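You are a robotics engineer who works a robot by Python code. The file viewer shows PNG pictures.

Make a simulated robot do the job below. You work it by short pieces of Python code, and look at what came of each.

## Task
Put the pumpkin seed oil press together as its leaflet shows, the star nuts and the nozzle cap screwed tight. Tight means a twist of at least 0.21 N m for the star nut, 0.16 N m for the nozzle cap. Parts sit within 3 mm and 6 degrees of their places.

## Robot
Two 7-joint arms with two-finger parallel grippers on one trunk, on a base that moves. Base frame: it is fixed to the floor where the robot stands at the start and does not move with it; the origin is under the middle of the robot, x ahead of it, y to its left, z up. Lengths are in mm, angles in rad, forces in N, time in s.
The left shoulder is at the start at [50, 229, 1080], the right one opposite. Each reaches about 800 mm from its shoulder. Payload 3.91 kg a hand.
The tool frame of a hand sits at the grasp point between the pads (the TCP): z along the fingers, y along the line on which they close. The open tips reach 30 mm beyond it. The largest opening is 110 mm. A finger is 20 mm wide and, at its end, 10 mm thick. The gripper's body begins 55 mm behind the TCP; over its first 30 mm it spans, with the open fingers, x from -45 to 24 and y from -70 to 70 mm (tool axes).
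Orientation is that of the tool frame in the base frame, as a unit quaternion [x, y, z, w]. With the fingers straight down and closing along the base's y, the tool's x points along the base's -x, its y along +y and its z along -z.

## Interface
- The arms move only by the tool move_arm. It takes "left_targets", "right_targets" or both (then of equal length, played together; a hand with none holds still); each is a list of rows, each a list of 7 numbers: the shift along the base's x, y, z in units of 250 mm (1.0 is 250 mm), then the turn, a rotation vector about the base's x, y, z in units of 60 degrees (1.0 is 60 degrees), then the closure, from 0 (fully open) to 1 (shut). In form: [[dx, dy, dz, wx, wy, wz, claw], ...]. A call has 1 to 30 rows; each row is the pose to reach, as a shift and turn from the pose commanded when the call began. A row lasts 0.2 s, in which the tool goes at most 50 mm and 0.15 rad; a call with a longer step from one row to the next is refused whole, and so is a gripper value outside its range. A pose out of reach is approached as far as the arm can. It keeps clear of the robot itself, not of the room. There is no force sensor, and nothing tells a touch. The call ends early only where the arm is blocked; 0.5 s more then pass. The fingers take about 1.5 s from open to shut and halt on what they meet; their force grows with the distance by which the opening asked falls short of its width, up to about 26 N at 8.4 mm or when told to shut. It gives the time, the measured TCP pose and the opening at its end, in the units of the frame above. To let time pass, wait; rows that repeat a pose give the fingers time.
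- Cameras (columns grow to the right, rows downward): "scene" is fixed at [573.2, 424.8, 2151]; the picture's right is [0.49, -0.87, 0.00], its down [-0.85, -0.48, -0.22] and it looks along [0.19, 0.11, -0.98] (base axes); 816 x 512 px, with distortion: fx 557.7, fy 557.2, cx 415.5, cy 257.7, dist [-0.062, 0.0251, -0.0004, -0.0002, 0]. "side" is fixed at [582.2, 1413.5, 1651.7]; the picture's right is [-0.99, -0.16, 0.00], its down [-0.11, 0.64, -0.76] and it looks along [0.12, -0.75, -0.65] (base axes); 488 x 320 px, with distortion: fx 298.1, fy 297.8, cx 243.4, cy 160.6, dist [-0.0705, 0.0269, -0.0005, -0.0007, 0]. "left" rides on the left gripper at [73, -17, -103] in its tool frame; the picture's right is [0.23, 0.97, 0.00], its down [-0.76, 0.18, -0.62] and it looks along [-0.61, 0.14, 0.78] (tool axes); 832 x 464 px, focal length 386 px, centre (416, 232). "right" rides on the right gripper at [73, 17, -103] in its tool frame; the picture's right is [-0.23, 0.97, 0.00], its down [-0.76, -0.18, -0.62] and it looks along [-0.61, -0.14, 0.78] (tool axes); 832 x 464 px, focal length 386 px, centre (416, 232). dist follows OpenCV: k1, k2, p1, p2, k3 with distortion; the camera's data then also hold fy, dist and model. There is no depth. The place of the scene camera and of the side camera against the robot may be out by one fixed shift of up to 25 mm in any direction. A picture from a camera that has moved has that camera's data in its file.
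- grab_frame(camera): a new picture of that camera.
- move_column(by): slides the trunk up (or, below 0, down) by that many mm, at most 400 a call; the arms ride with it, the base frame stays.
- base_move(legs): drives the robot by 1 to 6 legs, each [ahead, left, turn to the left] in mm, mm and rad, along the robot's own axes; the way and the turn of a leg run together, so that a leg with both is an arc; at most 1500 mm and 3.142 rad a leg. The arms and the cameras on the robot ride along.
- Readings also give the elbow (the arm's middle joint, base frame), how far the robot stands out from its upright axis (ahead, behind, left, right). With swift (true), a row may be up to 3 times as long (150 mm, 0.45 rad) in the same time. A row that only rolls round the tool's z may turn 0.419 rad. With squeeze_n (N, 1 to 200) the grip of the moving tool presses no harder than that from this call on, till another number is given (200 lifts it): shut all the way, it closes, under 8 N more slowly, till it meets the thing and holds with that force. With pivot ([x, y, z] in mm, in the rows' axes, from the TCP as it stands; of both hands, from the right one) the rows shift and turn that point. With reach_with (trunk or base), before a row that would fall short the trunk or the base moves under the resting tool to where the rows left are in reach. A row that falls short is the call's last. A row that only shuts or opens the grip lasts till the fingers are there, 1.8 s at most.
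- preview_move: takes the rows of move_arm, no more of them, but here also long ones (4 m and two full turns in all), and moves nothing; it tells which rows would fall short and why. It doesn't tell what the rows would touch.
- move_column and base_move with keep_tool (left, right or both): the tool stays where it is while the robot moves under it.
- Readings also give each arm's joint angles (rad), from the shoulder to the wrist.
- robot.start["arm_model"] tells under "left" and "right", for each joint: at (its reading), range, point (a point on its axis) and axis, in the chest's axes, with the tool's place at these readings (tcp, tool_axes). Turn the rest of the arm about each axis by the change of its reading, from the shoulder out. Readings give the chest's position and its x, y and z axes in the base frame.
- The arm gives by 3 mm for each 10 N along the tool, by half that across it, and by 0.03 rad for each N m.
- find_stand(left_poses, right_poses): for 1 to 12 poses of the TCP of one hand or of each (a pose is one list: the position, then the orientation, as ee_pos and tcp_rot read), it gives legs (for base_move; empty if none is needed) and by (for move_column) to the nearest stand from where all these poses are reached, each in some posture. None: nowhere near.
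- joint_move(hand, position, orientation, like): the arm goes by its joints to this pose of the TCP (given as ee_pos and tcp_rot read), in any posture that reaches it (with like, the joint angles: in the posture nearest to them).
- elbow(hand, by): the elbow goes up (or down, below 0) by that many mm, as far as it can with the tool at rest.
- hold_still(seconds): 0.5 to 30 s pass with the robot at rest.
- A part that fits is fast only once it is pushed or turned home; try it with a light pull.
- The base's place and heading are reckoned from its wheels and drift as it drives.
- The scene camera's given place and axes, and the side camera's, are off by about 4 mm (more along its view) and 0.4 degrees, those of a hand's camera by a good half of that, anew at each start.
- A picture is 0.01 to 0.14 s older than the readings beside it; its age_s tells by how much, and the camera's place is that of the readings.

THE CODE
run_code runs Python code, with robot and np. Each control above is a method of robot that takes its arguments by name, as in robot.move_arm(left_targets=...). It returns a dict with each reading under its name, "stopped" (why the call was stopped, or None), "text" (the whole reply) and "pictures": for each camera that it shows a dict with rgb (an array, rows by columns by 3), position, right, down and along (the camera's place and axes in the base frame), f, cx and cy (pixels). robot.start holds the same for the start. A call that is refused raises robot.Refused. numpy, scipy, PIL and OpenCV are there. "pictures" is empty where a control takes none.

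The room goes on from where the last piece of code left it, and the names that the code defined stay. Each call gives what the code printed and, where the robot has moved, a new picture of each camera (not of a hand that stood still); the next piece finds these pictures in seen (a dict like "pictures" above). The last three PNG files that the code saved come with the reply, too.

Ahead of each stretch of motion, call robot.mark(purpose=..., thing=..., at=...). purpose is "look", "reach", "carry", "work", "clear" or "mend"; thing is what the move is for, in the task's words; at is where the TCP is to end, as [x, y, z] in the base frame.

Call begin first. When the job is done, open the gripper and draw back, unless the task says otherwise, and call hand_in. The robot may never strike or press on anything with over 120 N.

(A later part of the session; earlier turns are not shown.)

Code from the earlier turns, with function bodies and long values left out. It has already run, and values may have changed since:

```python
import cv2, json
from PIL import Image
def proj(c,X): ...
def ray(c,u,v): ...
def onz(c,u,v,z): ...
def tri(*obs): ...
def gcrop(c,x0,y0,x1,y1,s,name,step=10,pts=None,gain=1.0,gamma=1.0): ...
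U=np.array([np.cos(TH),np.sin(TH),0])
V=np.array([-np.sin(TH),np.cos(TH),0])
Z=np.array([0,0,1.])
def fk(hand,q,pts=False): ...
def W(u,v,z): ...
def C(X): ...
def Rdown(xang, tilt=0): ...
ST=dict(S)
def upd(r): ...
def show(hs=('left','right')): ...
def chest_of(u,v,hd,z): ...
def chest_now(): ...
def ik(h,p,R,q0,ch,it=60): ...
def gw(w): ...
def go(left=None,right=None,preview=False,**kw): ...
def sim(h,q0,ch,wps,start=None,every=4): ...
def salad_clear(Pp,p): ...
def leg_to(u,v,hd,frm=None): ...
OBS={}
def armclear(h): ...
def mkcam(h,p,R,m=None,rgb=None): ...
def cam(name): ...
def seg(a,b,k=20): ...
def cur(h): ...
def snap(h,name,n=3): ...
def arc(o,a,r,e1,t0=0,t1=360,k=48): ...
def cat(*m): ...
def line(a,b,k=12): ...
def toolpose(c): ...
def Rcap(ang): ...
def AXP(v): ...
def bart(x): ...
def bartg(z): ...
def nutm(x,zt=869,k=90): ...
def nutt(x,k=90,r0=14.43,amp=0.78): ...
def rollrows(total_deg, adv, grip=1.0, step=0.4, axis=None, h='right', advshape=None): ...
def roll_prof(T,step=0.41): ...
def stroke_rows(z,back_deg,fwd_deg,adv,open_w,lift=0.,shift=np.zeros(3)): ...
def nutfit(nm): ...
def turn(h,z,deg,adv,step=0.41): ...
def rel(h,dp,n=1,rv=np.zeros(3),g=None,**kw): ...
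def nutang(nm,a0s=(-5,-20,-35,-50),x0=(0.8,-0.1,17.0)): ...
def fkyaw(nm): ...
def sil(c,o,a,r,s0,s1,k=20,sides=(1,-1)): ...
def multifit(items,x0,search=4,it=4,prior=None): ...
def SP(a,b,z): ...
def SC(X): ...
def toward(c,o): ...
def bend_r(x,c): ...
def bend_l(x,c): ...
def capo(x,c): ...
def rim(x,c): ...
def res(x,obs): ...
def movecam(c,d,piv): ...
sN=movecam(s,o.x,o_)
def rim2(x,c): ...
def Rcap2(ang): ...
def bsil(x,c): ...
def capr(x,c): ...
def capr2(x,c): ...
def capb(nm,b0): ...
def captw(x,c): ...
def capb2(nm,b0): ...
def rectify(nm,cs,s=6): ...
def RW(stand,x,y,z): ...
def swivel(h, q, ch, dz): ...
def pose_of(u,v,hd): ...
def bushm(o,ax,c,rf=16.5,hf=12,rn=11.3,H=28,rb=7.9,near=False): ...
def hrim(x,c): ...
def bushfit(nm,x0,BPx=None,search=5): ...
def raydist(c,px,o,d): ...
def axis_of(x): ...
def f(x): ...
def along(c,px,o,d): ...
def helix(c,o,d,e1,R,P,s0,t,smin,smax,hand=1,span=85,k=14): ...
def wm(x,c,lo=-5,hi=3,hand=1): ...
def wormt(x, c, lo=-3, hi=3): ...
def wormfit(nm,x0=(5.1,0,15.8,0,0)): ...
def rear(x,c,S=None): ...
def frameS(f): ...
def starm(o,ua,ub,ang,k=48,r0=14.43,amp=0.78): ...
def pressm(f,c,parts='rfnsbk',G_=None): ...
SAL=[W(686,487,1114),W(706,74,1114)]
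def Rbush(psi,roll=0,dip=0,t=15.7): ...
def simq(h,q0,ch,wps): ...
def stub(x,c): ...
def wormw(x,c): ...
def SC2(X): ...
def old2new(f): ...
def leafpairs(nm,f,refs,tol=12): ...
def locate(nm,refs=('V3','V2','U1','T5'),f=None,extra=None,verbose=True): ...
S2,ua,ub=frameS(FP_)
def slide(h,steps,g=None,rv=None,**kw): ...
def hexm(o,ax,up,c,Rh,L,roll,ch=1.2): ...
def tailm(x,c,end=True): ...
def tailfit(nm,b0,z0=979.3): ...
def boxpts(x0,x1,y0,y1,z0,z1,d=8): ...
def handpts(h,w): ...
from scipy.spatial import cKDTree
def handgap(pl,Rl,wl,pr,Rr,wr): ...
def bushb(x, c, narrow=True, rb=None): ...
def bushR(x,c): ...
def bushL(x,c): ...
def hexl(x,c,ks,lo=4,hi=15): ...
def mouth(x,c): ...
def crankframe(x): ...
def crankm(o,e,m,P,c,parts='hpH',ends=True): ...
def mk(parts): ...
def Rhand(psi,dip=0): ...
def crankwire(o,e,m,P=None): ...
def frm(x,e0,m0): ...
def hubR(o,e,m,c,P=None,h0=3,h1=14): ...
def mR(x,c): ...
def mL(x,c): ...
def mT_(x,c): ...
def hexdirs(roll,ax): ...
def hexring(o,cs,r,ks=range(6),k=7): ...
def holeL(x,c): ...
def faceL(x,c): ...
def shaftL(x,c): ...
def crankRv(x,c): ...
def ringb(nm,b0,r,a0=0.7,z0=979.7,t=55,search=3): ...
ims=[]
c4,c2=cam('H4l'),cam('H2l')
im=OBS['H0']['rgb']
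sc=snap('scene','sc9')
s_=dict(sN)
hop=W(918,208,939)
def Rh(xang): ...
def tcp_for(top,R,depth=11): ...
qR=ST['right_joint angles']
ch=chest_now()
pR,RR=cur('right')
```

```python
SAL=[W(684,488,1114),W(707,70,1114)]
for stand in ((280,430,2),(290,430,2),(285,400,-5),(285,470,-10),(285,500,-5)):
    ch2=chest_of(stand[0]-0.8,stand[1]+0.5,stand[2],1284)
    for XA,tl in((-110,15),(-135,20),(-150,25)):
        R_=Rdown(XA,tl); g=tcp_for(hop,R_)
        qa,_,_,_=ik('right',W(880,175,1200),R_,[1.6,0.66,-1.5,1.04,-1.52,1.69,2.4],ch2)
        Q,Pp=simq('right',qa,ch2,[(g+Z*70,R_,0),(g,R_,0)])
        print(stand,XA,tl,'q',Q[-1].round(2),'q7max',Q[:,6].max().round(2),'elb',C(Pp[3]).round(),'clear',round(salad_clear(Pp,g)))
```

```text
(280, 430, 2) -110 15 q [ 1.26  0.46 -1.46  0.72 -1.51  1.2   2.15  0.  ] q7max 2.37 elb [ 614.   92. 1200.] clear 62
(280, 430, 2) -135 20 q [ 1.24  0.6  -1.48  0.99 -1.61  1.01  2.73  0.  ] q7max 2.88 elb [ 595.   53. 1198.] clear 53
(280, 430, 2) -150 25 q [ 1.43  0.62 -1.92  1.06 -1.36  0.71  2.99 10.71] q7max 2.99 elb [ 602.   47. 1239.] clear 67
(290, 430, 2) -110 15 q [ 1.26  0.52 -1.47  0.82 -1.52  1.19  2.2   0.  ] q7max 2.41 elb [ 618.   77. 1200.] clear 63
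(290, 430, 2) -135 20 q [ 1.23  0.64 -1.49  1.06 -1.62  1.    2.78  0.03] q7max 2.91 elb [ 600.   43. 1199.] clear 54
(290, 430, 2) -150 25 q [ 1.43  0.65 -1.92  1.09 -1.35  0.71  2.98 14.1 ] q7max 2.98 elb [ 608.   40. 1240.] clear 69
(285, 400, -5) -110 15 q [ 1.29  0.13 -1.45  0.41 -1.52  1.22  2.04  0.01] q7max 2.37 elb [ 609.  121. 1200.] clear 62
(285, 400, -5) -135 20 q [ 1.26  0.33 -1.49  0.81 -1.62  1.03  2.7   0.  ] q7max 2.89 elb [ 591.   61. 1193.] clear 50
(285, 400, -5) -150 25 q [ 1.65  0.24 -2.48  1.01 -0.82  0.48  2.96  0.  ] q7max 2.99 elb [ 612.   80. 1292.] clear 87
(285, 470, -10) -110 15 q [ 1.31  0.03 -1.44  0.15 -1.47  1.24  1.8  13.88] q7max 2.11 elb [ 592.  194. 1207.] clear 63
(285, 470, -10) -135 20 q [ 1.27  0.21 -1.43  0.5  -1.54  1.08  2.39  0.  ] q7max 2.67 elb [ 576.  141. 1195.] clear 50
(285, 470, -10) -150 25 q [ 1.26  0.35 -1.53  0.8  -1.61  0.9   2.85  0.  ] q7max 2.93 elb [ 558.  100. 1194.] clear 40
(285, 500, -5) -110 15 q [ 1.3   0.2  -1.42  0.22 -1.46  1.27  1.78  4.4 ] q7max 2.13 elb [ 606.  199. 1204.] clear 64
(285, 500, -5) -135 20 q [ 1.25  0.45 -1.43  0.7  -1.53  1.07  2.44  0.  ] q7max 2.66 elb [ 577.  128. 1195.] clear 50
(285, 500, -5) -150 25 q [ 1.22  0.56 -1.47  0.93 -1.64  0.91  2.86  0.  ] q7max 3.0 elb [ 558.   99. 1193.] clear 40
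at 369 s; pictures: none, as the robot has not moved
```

```python
stand=(285,430,2); ch2=chest_of(stand[0]-0.8,stand[1]+0.5,stand[2],1284); XA=-110; R_=Rh(XA); g=tcp_for(hop,R_)
qa,_,_,_=ik('right',W(890,170,1200),R_,[1.6,0.66,-1.4,1.04,-1.52,1.69,2.4],ch2)
for dz in (0,30,50,70):
    qs=swivel('right',qa,ch2,dz) if dz else qa
    Q,Pp=simq('right',qs,ch2,[(g+Z*70,R_,0),(g,R_,0)]); print(dz,qs.round(2),Q[-1].round(2),'elb',C(Pp[3]).round(),'clear',round(salad_clear(Pp,g)))
LW=W(632,1000,1020); RLW=Rhand(-25,-8)
ql=sim('left',ST['left_joint angles'],chest_now(),[(LW,RLW,0)],every=2)
c=mkcam('left',LW,RLW); print(C(c['position']),proj(c,np.array([S2(0.45,40.3,1017.5),S2(0.45,40.3,1040),S2(0.45,40.3,1100),S2(0.45,40.3,1120),S2(0,-48,980)])).round().tolist())
sh=W(stand[0]-273.2,stand[1]-836.5,0); Lp=np.vstack([X@RLW.T+LW for X in handpts('left',36)])
E=seg(W(532,482,853),SAL[0],60); print('left hand to salad edge at far stand',cKDTree(Lp+sh).query(E)[0].min().round(),'max u',(Lp@U).max().round())
for nm in('Y3','Y4'):
    cp,cR_=OBS[nm]['chest']; a,B,Pp,A=fk('left',OBS[nm]['q'],True); print(nm,round(salad_clear(Pp@cR_.T+cp,cR_@a+cp)))
```

```text
0 [ 1.64  0.69 -1.33  1.06 -1.47  1.66  2.35] [ 1.24  0.49 -1.41  0.77 -1.56  1.21  2.17  0.  ] elb [ 615.   85. 1195.] clear 59
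30 [ 1.79  0.7  -1.63  1.06 -1.28  1.54  2.33] [ 1.34  0.49 -1.68  0.77 -1.33  1.12  2.16  0.  ] elb [ 621.   84. 1218.] clear 74
50 [ 1.88  0.69 -1.82  1.06 -1.15  1.47  2.3 ] [ 1.4   0.48 -1.85  0.77 -1.18  1.06  2.14  0.  ] elb [ 625.   87. 1231.] clear 83
70 [ 1.97  0.67 -2.    1.06 -1.01  1.4   2.27] [ 1.46  0.46 -2.02  0.77 -1.03  1.01  2.11  0.  ] elb [ 629.   92. 1244.] clear 91
0 [ 617.  929. 1003.] [-0.1   0.78 -0.57  1.99 -0.71  0.53 -1.89] 0.0 0.0 elb [ 305. 1279. 1055.] wr [ 544. 1105.  998.] salad 434
2 [ 623.  956. 1009.] [-0.33  0.68 -0.38  2.07 -0.66  0.38 -2.05] 0.0 0.0 elb [ 250. 1255. 1045.] wr [ 505. 1104.  996.] salad 461
4 [ 628.  982. 1015.] [-0.49  0.48 -0.22  2.13 -0.66  0.28 -2.19] 0.0 0.0 elb [ 198. 1203. 1030.] wr [ 475. 1093.  995.] salad 487
6 [ 632. 1000. 1020.] [-0.57  0.29 -0.14  2.16 -0.68  0.25 -2.29] 0.0 0.0 elb [ 170. 1150. 1021.] wr [ 461. 1080.  994.] salad 506
[ 539.13 1063.7  1077.58] [[402.0, 106.0], [410.0, 71.0], [433.0, -40.0], [442.0, -84.0], [490.0, 165.0]]
left hand to salad edge at far stand 72.0 max u 672.0
Y3 98
Y4 97
at 369 s; pictures: none, as the robot has not moved
```

```python
r=slide('right',[(0,1.3,0),(0,1.3,0),(0,-2.0,0)])
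pR,RR=cur('right'); pL,RL=cur('left')
T1=W(872,575,1200); LW=W(632,990,1020); RLW=Rhand(-42,-8)
robot.mark(purpose='clear',thing='crank',at=[float(x) for x in T1])
wr=[(pR+Z*8-ub*1,RR,gw(42),4),(pR+Z*70-ub*2,RR,gw(55),30),(W(800,760,1170),Rdown(-100,8),gw(88)),(T1,Rh(XA),gw(88))]
wl=[(LW,RLW,gw(36),12,0.06)]
print(go(left=wl,right=wr,preview=True))
r=go(left=wl,right=wr); show()
cl=snap('left','J0l'); cr=snap('right','J0')
Image.fromarray(cl['rgb']).save('a.png'); print(armclear('right'))
```

```text
every row is in reach
left uvz [ 633.57  990.38 1018.3 ] x [-0.098, 0.096, 0.991] z [0.73, -0.67, 0.137] w 36.3 q [-0.438, 0.559, -0.209, 2.075, -0.618, 0.407, -2.117] elb [ 216.38 1222.87 1033.5 ]
right uvz [ 875.12  574.09 1199.5 ] x [-0.325, -0.91, -0.258] z [0.084, 0.244, -0.966] w 87.8 q [1.6, 0.689, -1.26, 1.073, -1.517, 1.691, 2.349] elb [ 585.7   433.99 1295.3 ]
base [273.16 836.54] 1.9 chest z 1282.7 out [653.0, 295.0, 459.0, 477.0] t 372.7
(204, array([-0.68, -0.75, -1.08]))
at 373 s; pictures: scene, right, left, side, a.png
```

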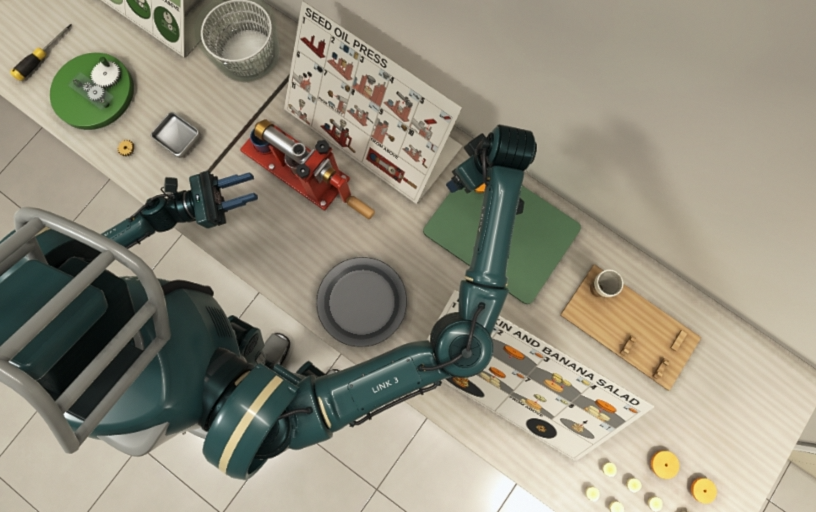

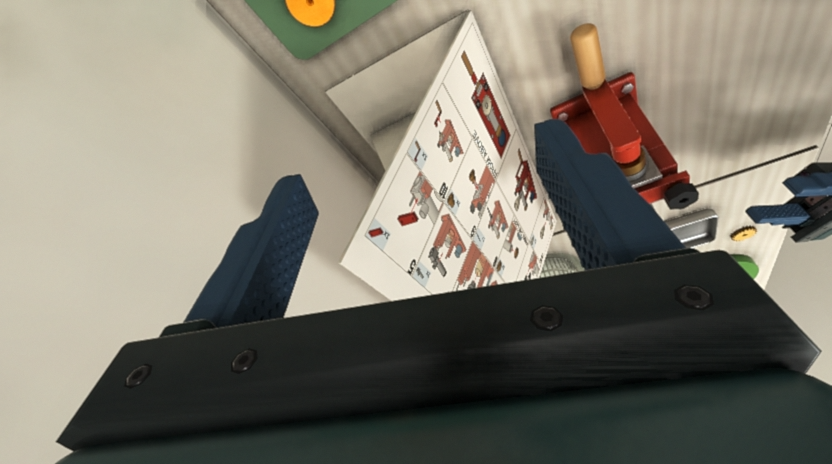

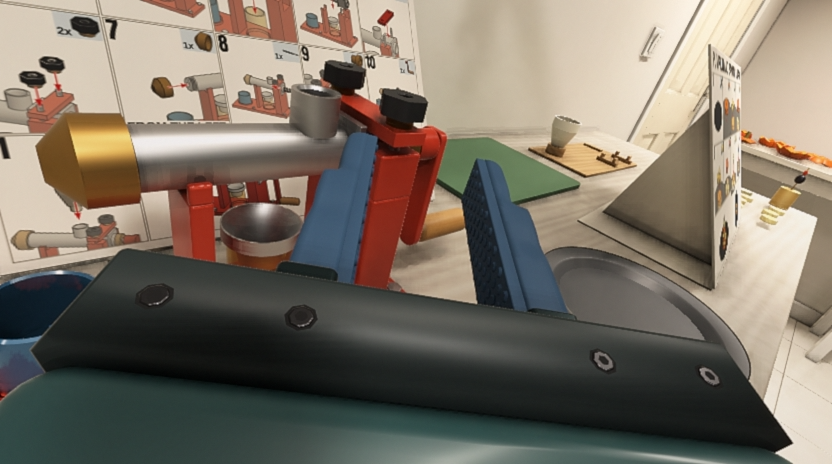

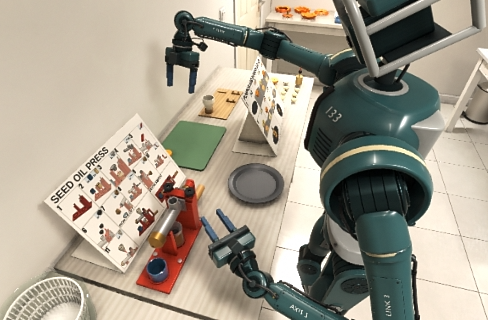

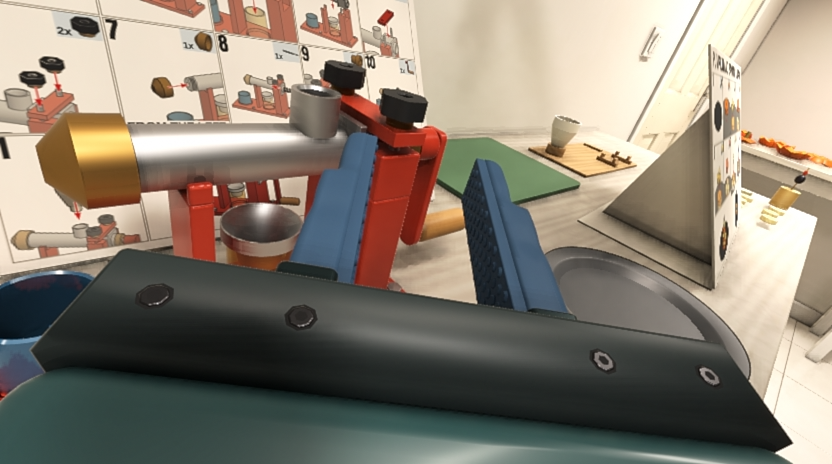

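```python
locate('J0l'); cj=cam('J0l')
ft=onz(cj,713,289,853); print('foot',C(ft)); 
rr=ray(cj,709.5,45); tt=np.linspace(300,900,601)[:,None]; Pq=cj['position']+rr*tt; k=np.argmin(np.abs(Pq@V-488)); print('top corner',C(Pq[k]))
print('hopper',C(onz(cj,556,152.5,857)))
lg=leg_to(285,432,2); print(lg)
robot.mark(purpose='reach',thing='hopper',at=[float(x) for x in g])
r=upd(robot.base_move(legs=[lg])); show()
cr=snap('right','J1'); cl=snap('left','J1l'); print(armclear('right'))
```

```text
J0l 12 pts; shift a,b,z [-1.07 -0.64 -0.34] rot mrad [-0.3  0.8 -1.7] res px 0.17
foot [531.5  481.46 853.  ]
top corner [ 680.7   487.85 1113.5 ]
hopper [918.17 189.03 857.  ]
[-1.9392022986082362, -404.708876273098, 0.0017148544082608436]
left uvz [ 642.21  576.33 1018.7 ] x [-0.097, 0.095, 0.991] z [0.732, -0.668, 0.136] w 36.3 q [-0.438, 0.559, -0.209, 2.075, -0.618, 0.407, -2.117] elb [ 227.51  810.82 1036.5 ]
right uvz [ 884.81  160.56 1200.3 ] x [-0.322, -0.911, -0.258] z [0.085, 0.243, -0.966] w 87.8 q [1.6, 0.689, -1.26, 1.073, -1.517, 1.691, 2.351] elb [ 598.31   19.6  1294.  ]
base [281.91 425.12] 1.79 chest z 1282.5 out [653.0, 295.0, 459.0, 477.0] t 376.6
(201, array([ 0.14,  0.09, -1.47]))
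at 377 s; pictures: scene, right, left, side
```

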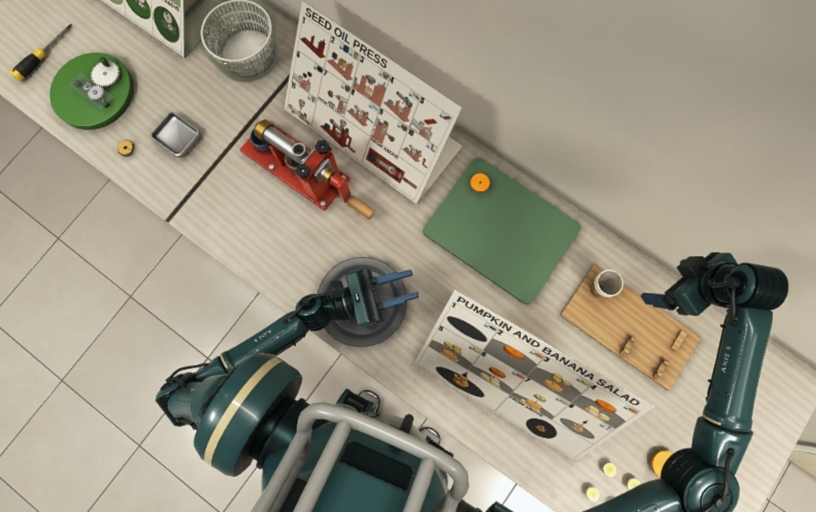

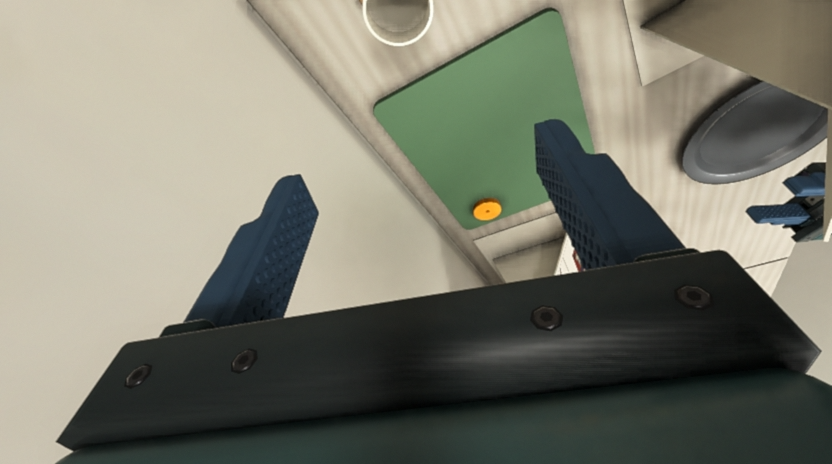

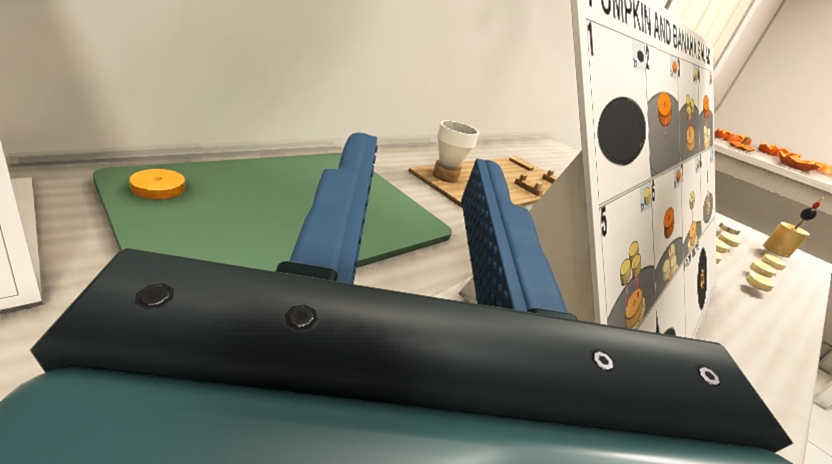

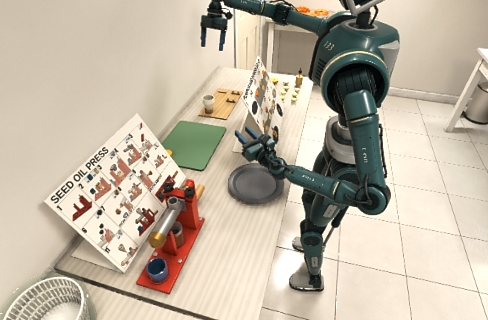

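```python
cR,cL=cam('J1'),cam('J1l')
X,er=tri((cR,398,10),(cL,459,127.5)); print(C(X),er)
gcrop(cL,425,110,495,195,11,'a.png',step=5); gcrop(cR,350,0,450,60,10,'b.png',step=5)
print('salad back foot',C(onz(cR,643,86,853)), 'board corner',C(onz(cR,374,104,858)),C(onz(cL,338,154,858)))
```

```text
[911.96 201.68 936.46] [np.float64(0.9603815262732606), np.float64(0.960381526273196)]
salad back foot [721.05 480.78 853.  ] board corner [1016.02  305.24  858.  ] [1024.69  326.54  858.  ]
at 377 s; pictures: a.png, b.png
```

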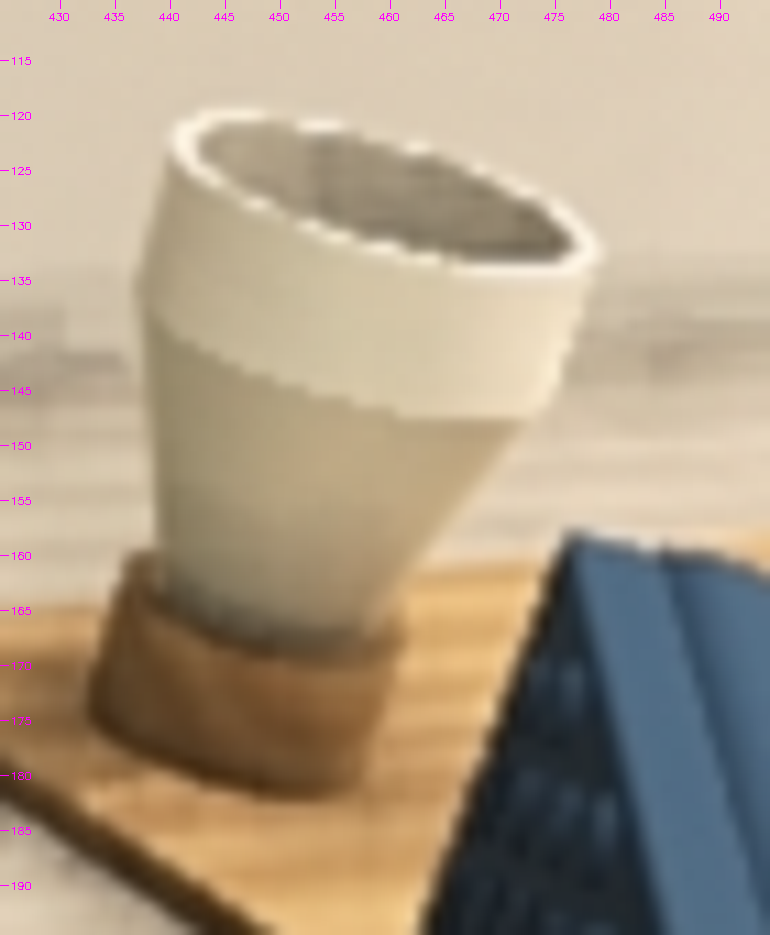

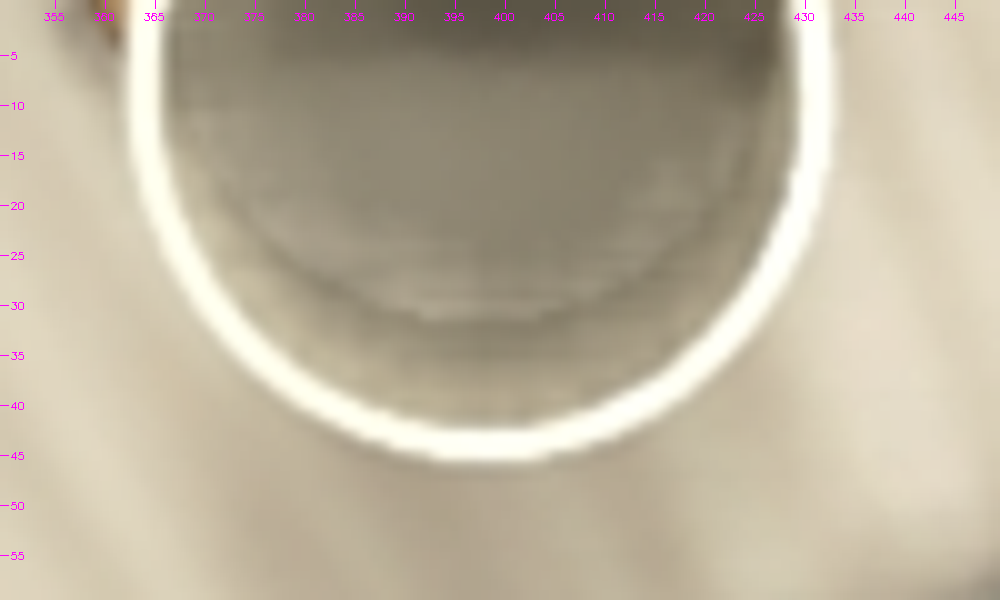

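```python
def hframe(x): 
    ax=Z+U*x[3]+V*x[4]; return W(*x[:3]),ax/np.linalg.norm(ax)
def hR(x,c):
    o,ax=hframe(x); return cat(arc(o,ax,x[5],V,-90,90,40),arc(o,ax,x[5]-x[6],V,-90,90,40))
def hL(x,c):
    o,ax=hframe(x); t_=toward(c,o); return cat(arc(o,ax,x[5],t_,-175,175,40),arc(o,ax,x[5]-x[6],t_,100,260,20),sil(c,o,-ax,x[5],4,17,8),arc(o-ax*x[7],ax,x[5],t_,-70,70,20))
xh_,e_,ok=multifit([(cR,hR),(cL,hL)],[912,202,936.5,0,0,30,2.7,22],search=2.5,it=5); print(np.round(xh_,3),e_,ok)
hop,hax=hframe(xh_)
gcrop(cL,425,110,495,195,11,'a.png',step=5,pts=proj(cL,hL(xh_,cL)[0]))
SAL=[W(678,480,1114),W(700,65,1114)]
g=tcp_for(hop,Rh(XA)); ch=chest_now(); qR=ST['right_joint angles']
for dz in (40,55):
    qs=swivel('right',qR,ch,dz); Q,Pp=simq('right',qs,ch,[(g+Z*70,Rh(XA),0),(g,Rh(XA),0)]); print(dz,qs.round(2),Q[-1].round(2),'elb',C(Pp[3]).round(),'clear',round(salad_clear(Pp,g)))
```

```text
[911.86 201.29 937.45   0.03  -0.01  29.36   2.91  20.38] 0.26 [0.91, 1.0]
40 [ 1.8   0.71 -1.66  1.07 -1.25  1.53  2.32] [ 1.36  0.5  -1.72  0.81 -1.31  1.1   2.18  0.  ] elb [ 618.   72. 1219.] clear 75
55 [ 1.87  0.7  -1.79  1.07 -1.17  1.48  2.3 ] [ 1.4   0.49 -1.83  0.81 -1.21  1.06  2.17  0.  ] elb [ 621.   74. 1229.] clear 82
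at 377 s; pictures: a.png
```

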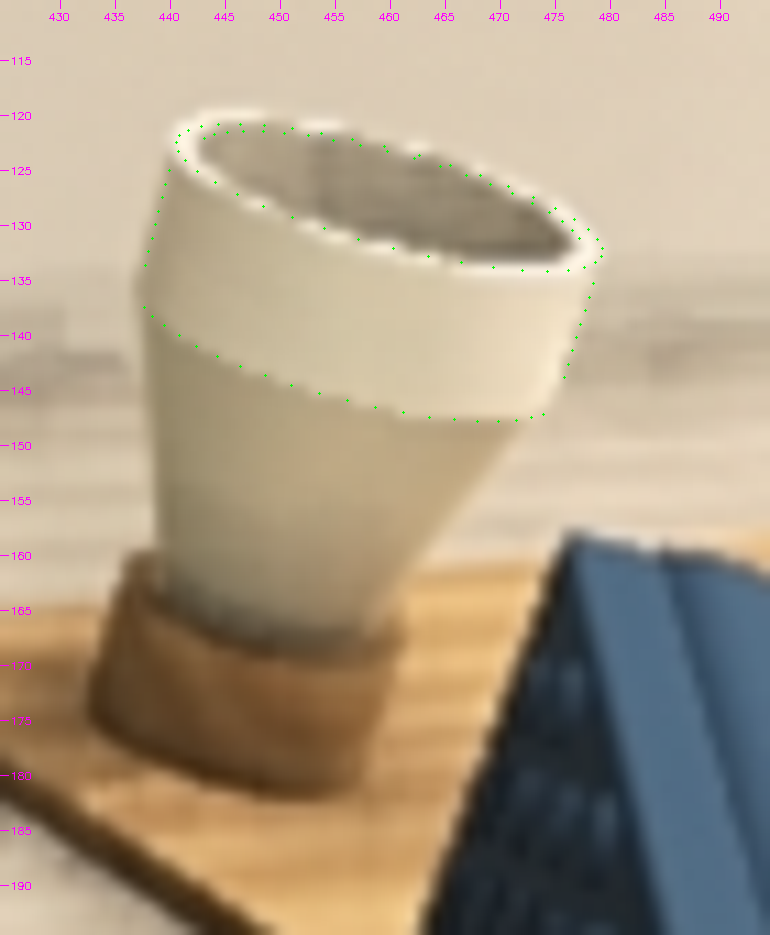

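```python
robot.mark(purpose='reach',thing='hopper',at=[float(x) for x in g])
r=upd(robot.elbow(hand='right',by=60)); show(('right',))
r=go(right=[(g+Z*48,Rh(XA),gw(82))]); show(('right',)); print(armclear('right'))
cr=snap('right','J2'); cl=snap('left','J2l')
Image.fromarray(cr['rgb']).save('a.png')
```

```text
right uvz [ 885.42  161.34 1201.2 ] x [-0.322, -0.911, -0.258] z [0.085, 0.243, -0.966] w 87.8 q [1.864, 0.698, -1.782, 1.075, -1.169, 1.485, 2.304] elb [ 584.4    17.18 1351.4 ]
base [281.87 425.42] 1.79 chest z 1284.9 out [653.0, 295.0, 458.0, 477.0] t 377.9
right uvz [909.96 196.39 989.6 ] x [-0.331, -0.907, -0.258] z [0.085, 0.244, -0.966] w 82.2 q [1.475, 0.541, -1.808, 0.899, -1.237, 1.131, 2.224] elb [ 617.77   62.02 1252.  ]
base [281.87 425.42] 1.79 chest z 1284.8 out [676.0, 295.0, 458.0, 436.0] t 379.8
(113, array([0.87, 0.06, 1.26]))
at 380 s; pictures: scene, right, side, a.png
```

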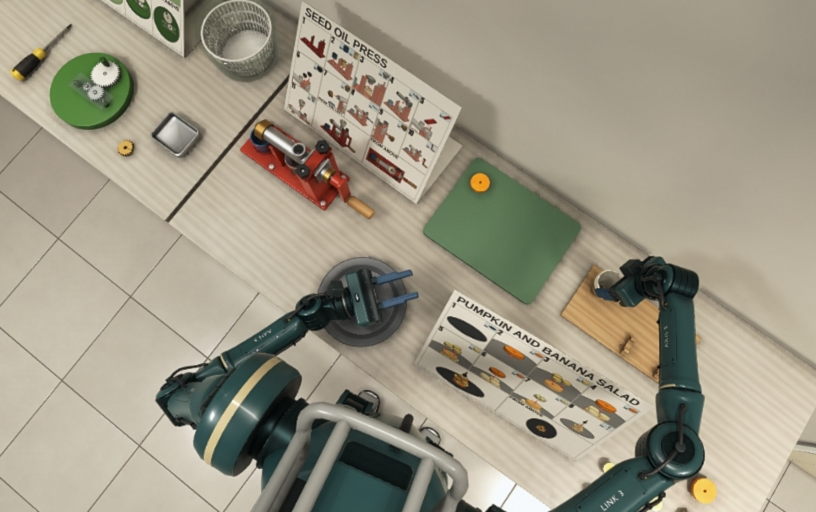

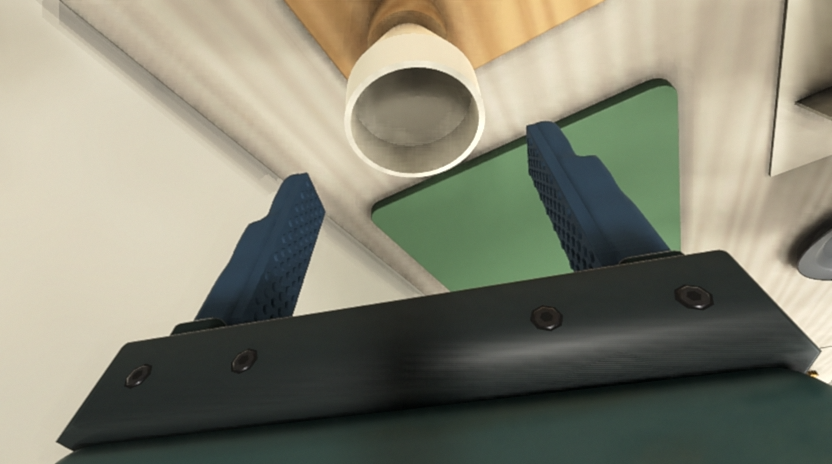

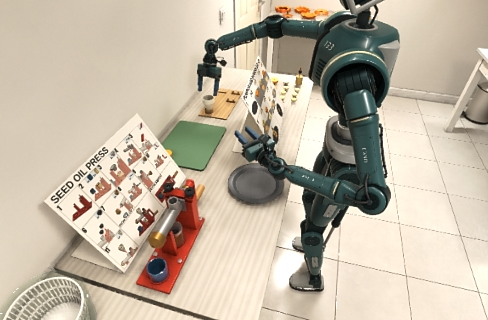

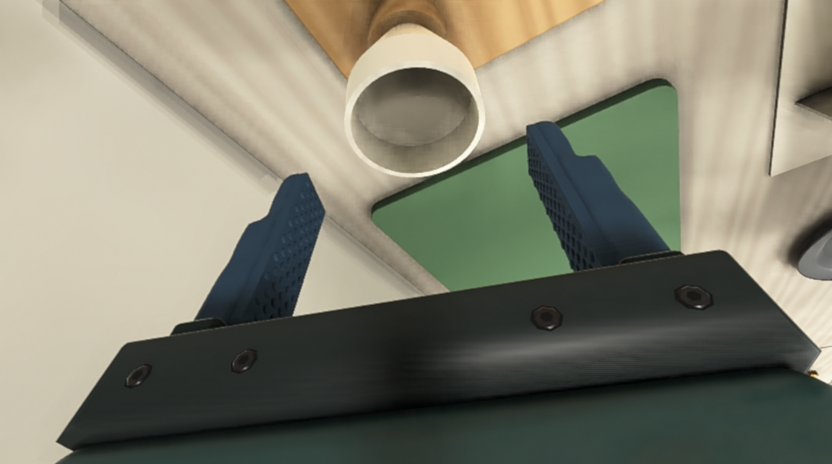

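```python
c2,cL=cam('J2'),cam('J2l')
def conesil(c,o,ax,r0,d0,r1,d1,f0=0.1,f1=0.9,k=12,sides=(1,-1)):
    # silhouette of a cone with radius r0 at depth d0, r1 at depth d1 (depth along -ax)
    da=d0+r0*(d1-d0)/(r0-r1); A=o-ax*da; d=c['position']-A; h=d@ax; q=d-ax*h; D=np.linalg.norm(q); q/=D; e=np.cross(ax,q); cs=np.clip(h*(r0-r1)/(d1-d0)/D,-0.99,0.99); out=[]
    for s in sides:
        w=cs*q+s*np.sqrt(1-cs*cs)*e; P0=o-ax*d0+w*r0; P1=o-ax*d1+w*r1; out.append(line(P0+(P1-P0)*f0,P0+(P1-P0)*f1,k))
    return cat(*out)
def h2(x,c):
    o,ax=hframe(x); t_=toward(c,o); return cat(arc(o,ax,x[5],t_,75,285,50),arc(o,ax,x[5]-x[6],t_,-175,175,60),arc(o-ax*x[7],ax,x[5],t_,35,65,8),arc(o-ax*x[7],ax,x[5],t_,-65,-35,8))
def hL2(x,c):
    o,ax=hframe(x); o=o+x[9:12]; t_=toward(c,o); return cat(arc(o,ax,x[5]-x[6],t_,-175,175,30),sil(c,o,-ax,x[5],4,17,8),arc(o-ax*x[7],ax,x[5],t_,-70,70,20),conesil(c,o,ax,x[5],x[7],x[8],55))
xq,e_,ok=multifit([(c2,h2),(cR,hR),(cL,hL2)],[912,201.3,937,0,0,29.6,2.8,20,15,0,0,0],search=3,it=6,prior=lambda x:x[9:12]*1.0); print(np.round(xq,3),np.degrees(xq[3:5]).round(2),e_,ok)
gcrop(c2,330,0,500,190,6,'a.png',pts=proj(c2,h2(xq,c2)[0])); gcrop(cL,425,100,495,195,10,'b.png',step=5,pts=proj(cL,hL2(xq,cL)[0]))
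hop,hax=hframe(xq); pR,RR=cur('right'); print('rim in tool',RR.T@(hop-pR),RR.T@hax)
```

```text
[910.67 200.23 940.98  -0.    -0.01  28.81   2.69  19.74  15.08  -0.08   5.16  -1.47] [-0.08 -0.34] 0.05 [1.0, 0.91, 0.99]
rim in tool [ 9.84  1.14 49.08] [-0.25  0.   -0.97]
at 380 s; pictures: a.png, b.png
```

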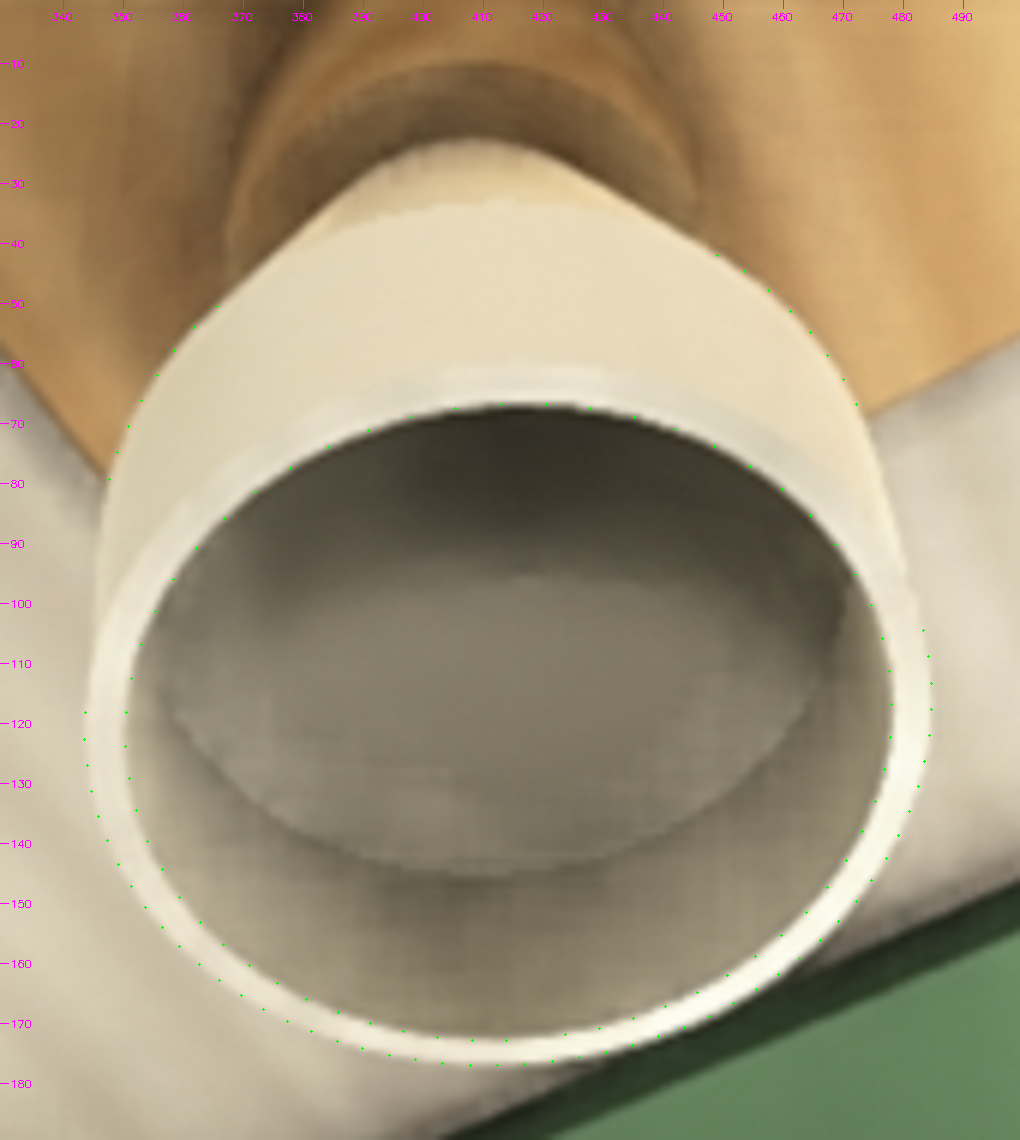

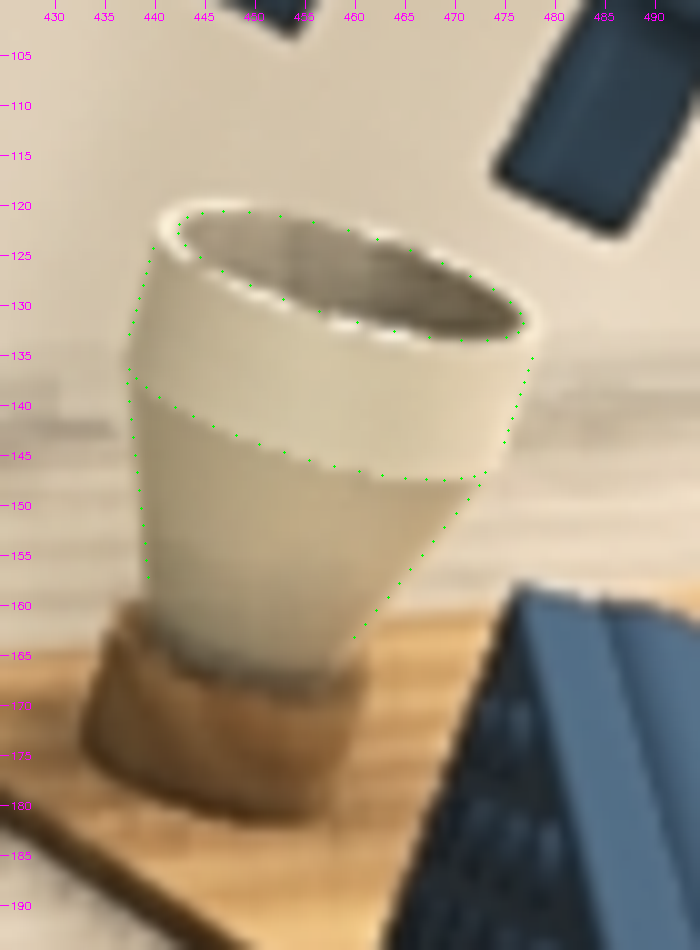

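```python
hop=c2['position']+(hop-c2['position'])*1.018; print(C(hop))
g=tcp_for(hop,Rh(XA),depth=10.5)
r=go(right=[(g,Rh(XA),gw(70),22)]); print(armclear('right'))
r=slide('right',[(0,0,0)],g=1.0); show(('right',))
cr=snap('right','J3'); cl=snap('left','J3l')
Image.fromarray(cr['rgb']).save('a.png'); gcrop(cl,410,80,510,195,9,'b.png',step=5)
```

```text
[911.54 201.83 938.64]
(83, array([ 0.53, -1.96,  0.31]))
right uvz [909.03 198.3  947.2 ] x [-0.327, -0.908, -0.262] z [0.095, 0.244, -0.965] w 56.3 q [1.391, 0.51, -1.805, 0.836, -1.244, 1.058, 2.183] elb [ 619.4    71.37 1230.  ]
base [281.87 425.42] 1.79 chest z 1284.8 out [674.0, 295.0, 458.0, 426.0] t 382.4
at 382 s; pictures: scene, right, side, a.png, b.png
```

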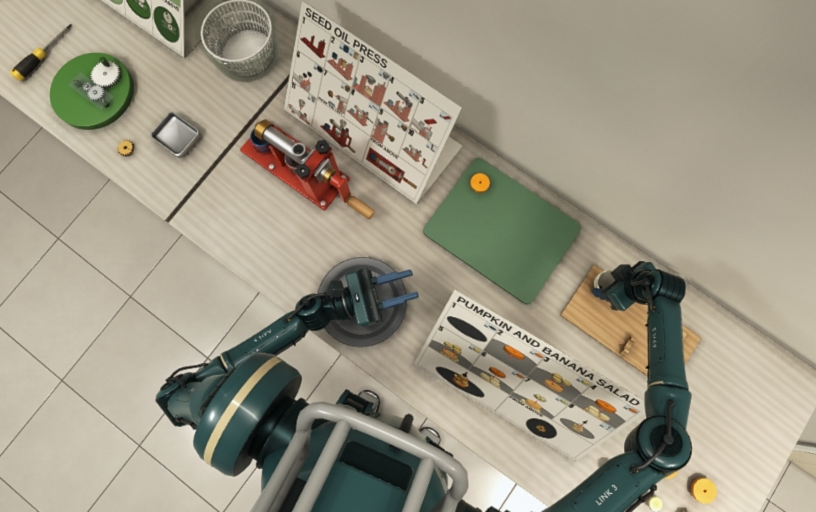

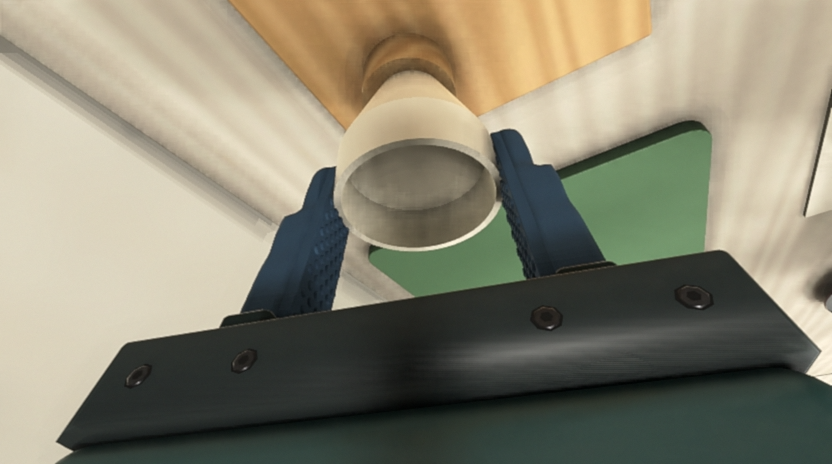

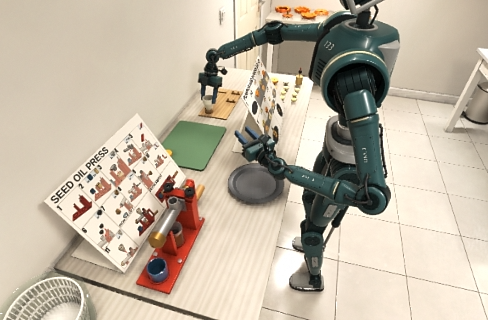

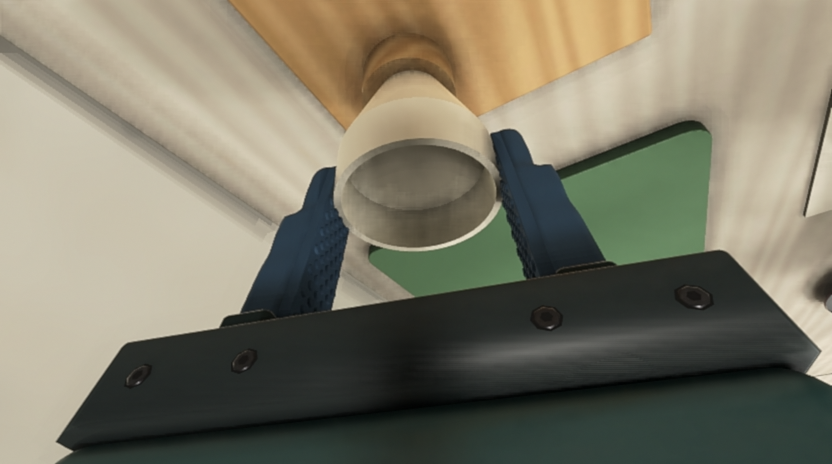

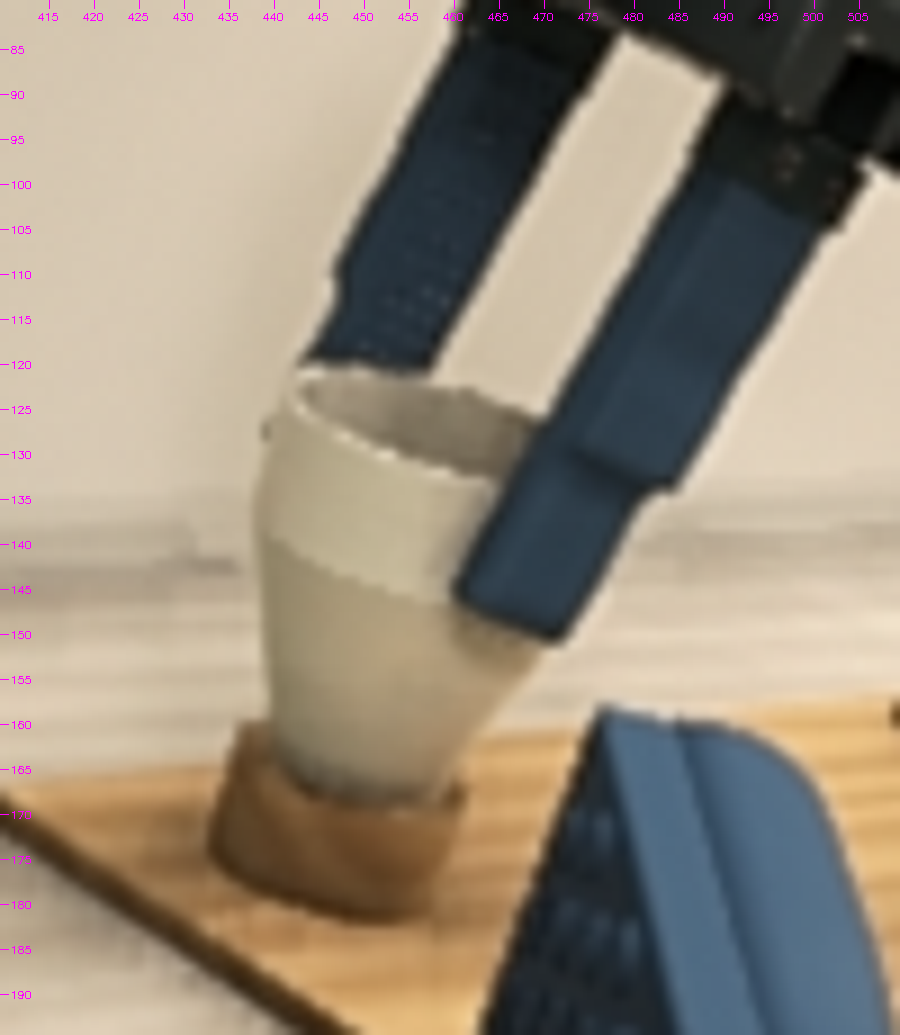

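```python
pR,RR=cur('right')
T2=W(792,465,1215)
wr=[(pR+Z*35,RR,1,20),(pR+Z*100,RR,1),(W(850,295,1190),Rh(-100),1),(T2,Rh(-92),1)]
Q,Pp=simq('right',ST['right_joint angles'],chest_now(),wr); print(Q[:,6].max(),Q[:,7].max(),Q[-1].round(2),round(salad_clear(Pp,T2)))
robot.mark(purpose='carry',thing='hopper',at=[float(x) for x in S2(0.45,35,1085)])
r=go(right=wr); show(); print(armclear('right'))
cr=snap('right','J4'); cl=snap('left','J4l')
gcrop(cr,310,10,530,270,4,'a.png')
```

```text
2.686730013453996 0.024596828491557286 [ 1.89  0.21 -1.68  1.28 -1.15  1.38  2.69  0.02] 152
left uvz [ 642.26  576.84 1018.7 ] x [-0.098, 0.095, 0.991] z [0.734, -0.665, 0.137] w 36.3 q [-0.438, 0.559, -0.209, 2.077, -0.618, 0.407, -2.115] elb [ 225.53  809.69 1038.4 ]
right uvz [ 791.02  464.8  1216.7 ] x [-0.04, -0.966, -0.256] z [0.013, 0.256, -0.967] w 56.3 q [1.909, 0.206, -1.705, 1.278, -1.127, 1.374, 2.686] elb [ 634.99  159.34 1380.  ]
base [281.87 425.42] 1.79 chest z 1282.5 out [566.0, 295.0, 459.0, 338.0] t 385.7
(152, array([-0.02,  1.25, -0.73]))
at 386 s; pictures: scene, right, side, a.png
```

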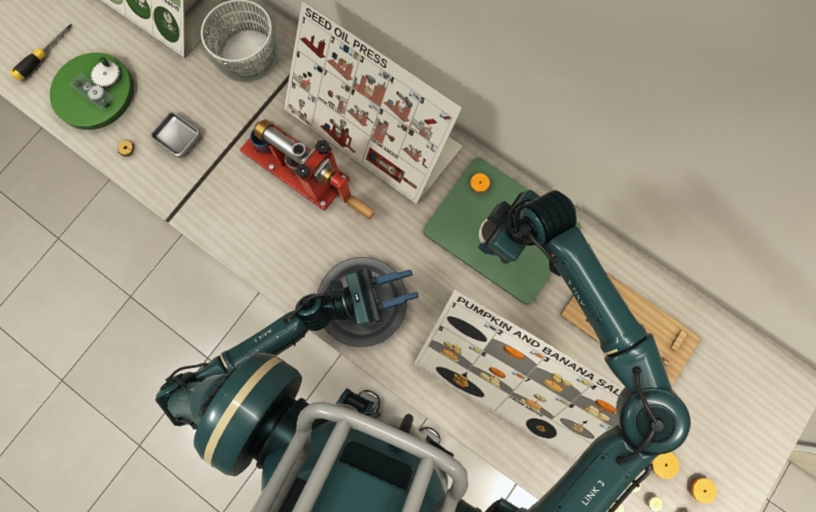

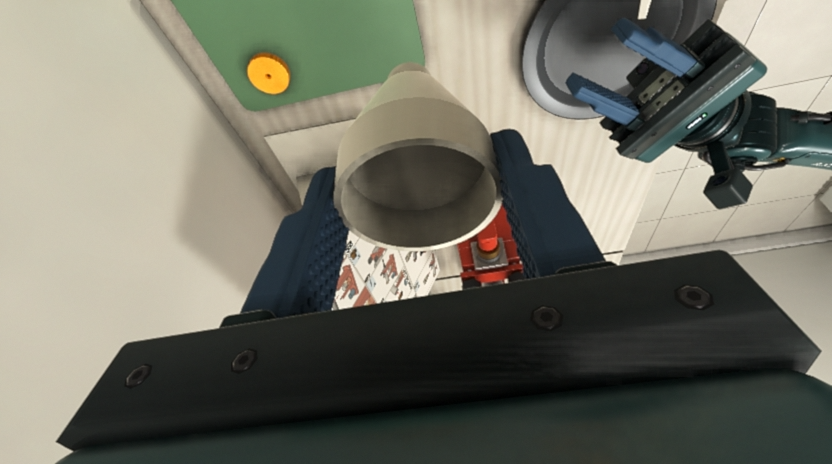

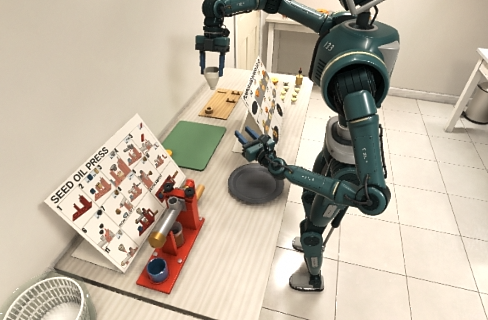

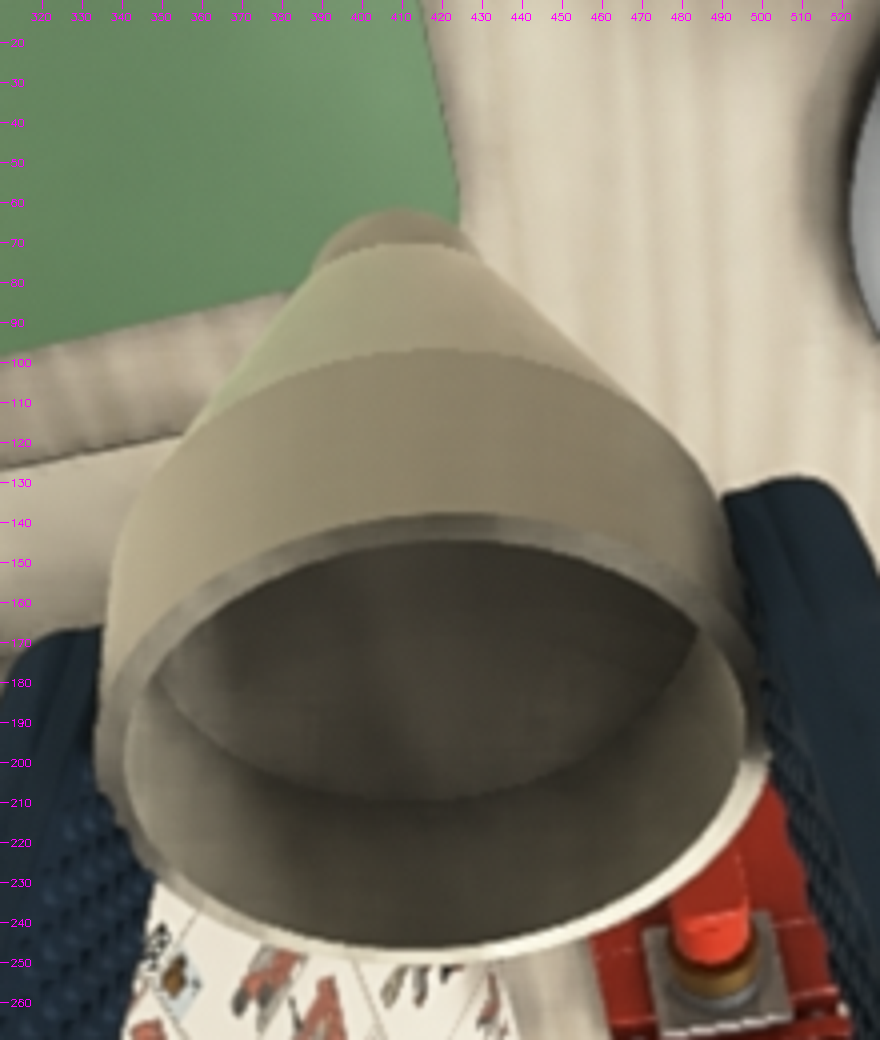

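```python
lg=leg_to(273,828,1.9); print(lg)
r=upd(robot.base_move(legs=[lg])); show()
cr=snap('right','K0'); cl=snap('left','K0l')
```

```text
[4.0842442593796635, 402.66021360624217, 0.0019695251562665134]
left uvz [ 631.45  989.53 1019.  ] x [-0.098, 0.096, 0.991] z [0.73, -0.67, 0.137] w 36.3 q [-0.438, 0.56, -0.209, 2.077, -0.618, 0.407, -2.115] elb [ 217.98 1224.67 1031.2 ]
right uvz [ 778.98  876.84 1216.4 ] x [-0.041, -0.966, -0.253] z [0.013, 0.253, -0.967] w 56.3 q [1.908, 0.206, -1.705, 1.278, -1.127, 1.374, 2.688] elb [ 620.53  573.22 1381.6 ]
base [268.85 834.63] 1.84 chest z 1282.6 out [566.0, 295.0, 459.0, 338.0] t 389.6
at 390 s; pictures: scene, right, left, side
```

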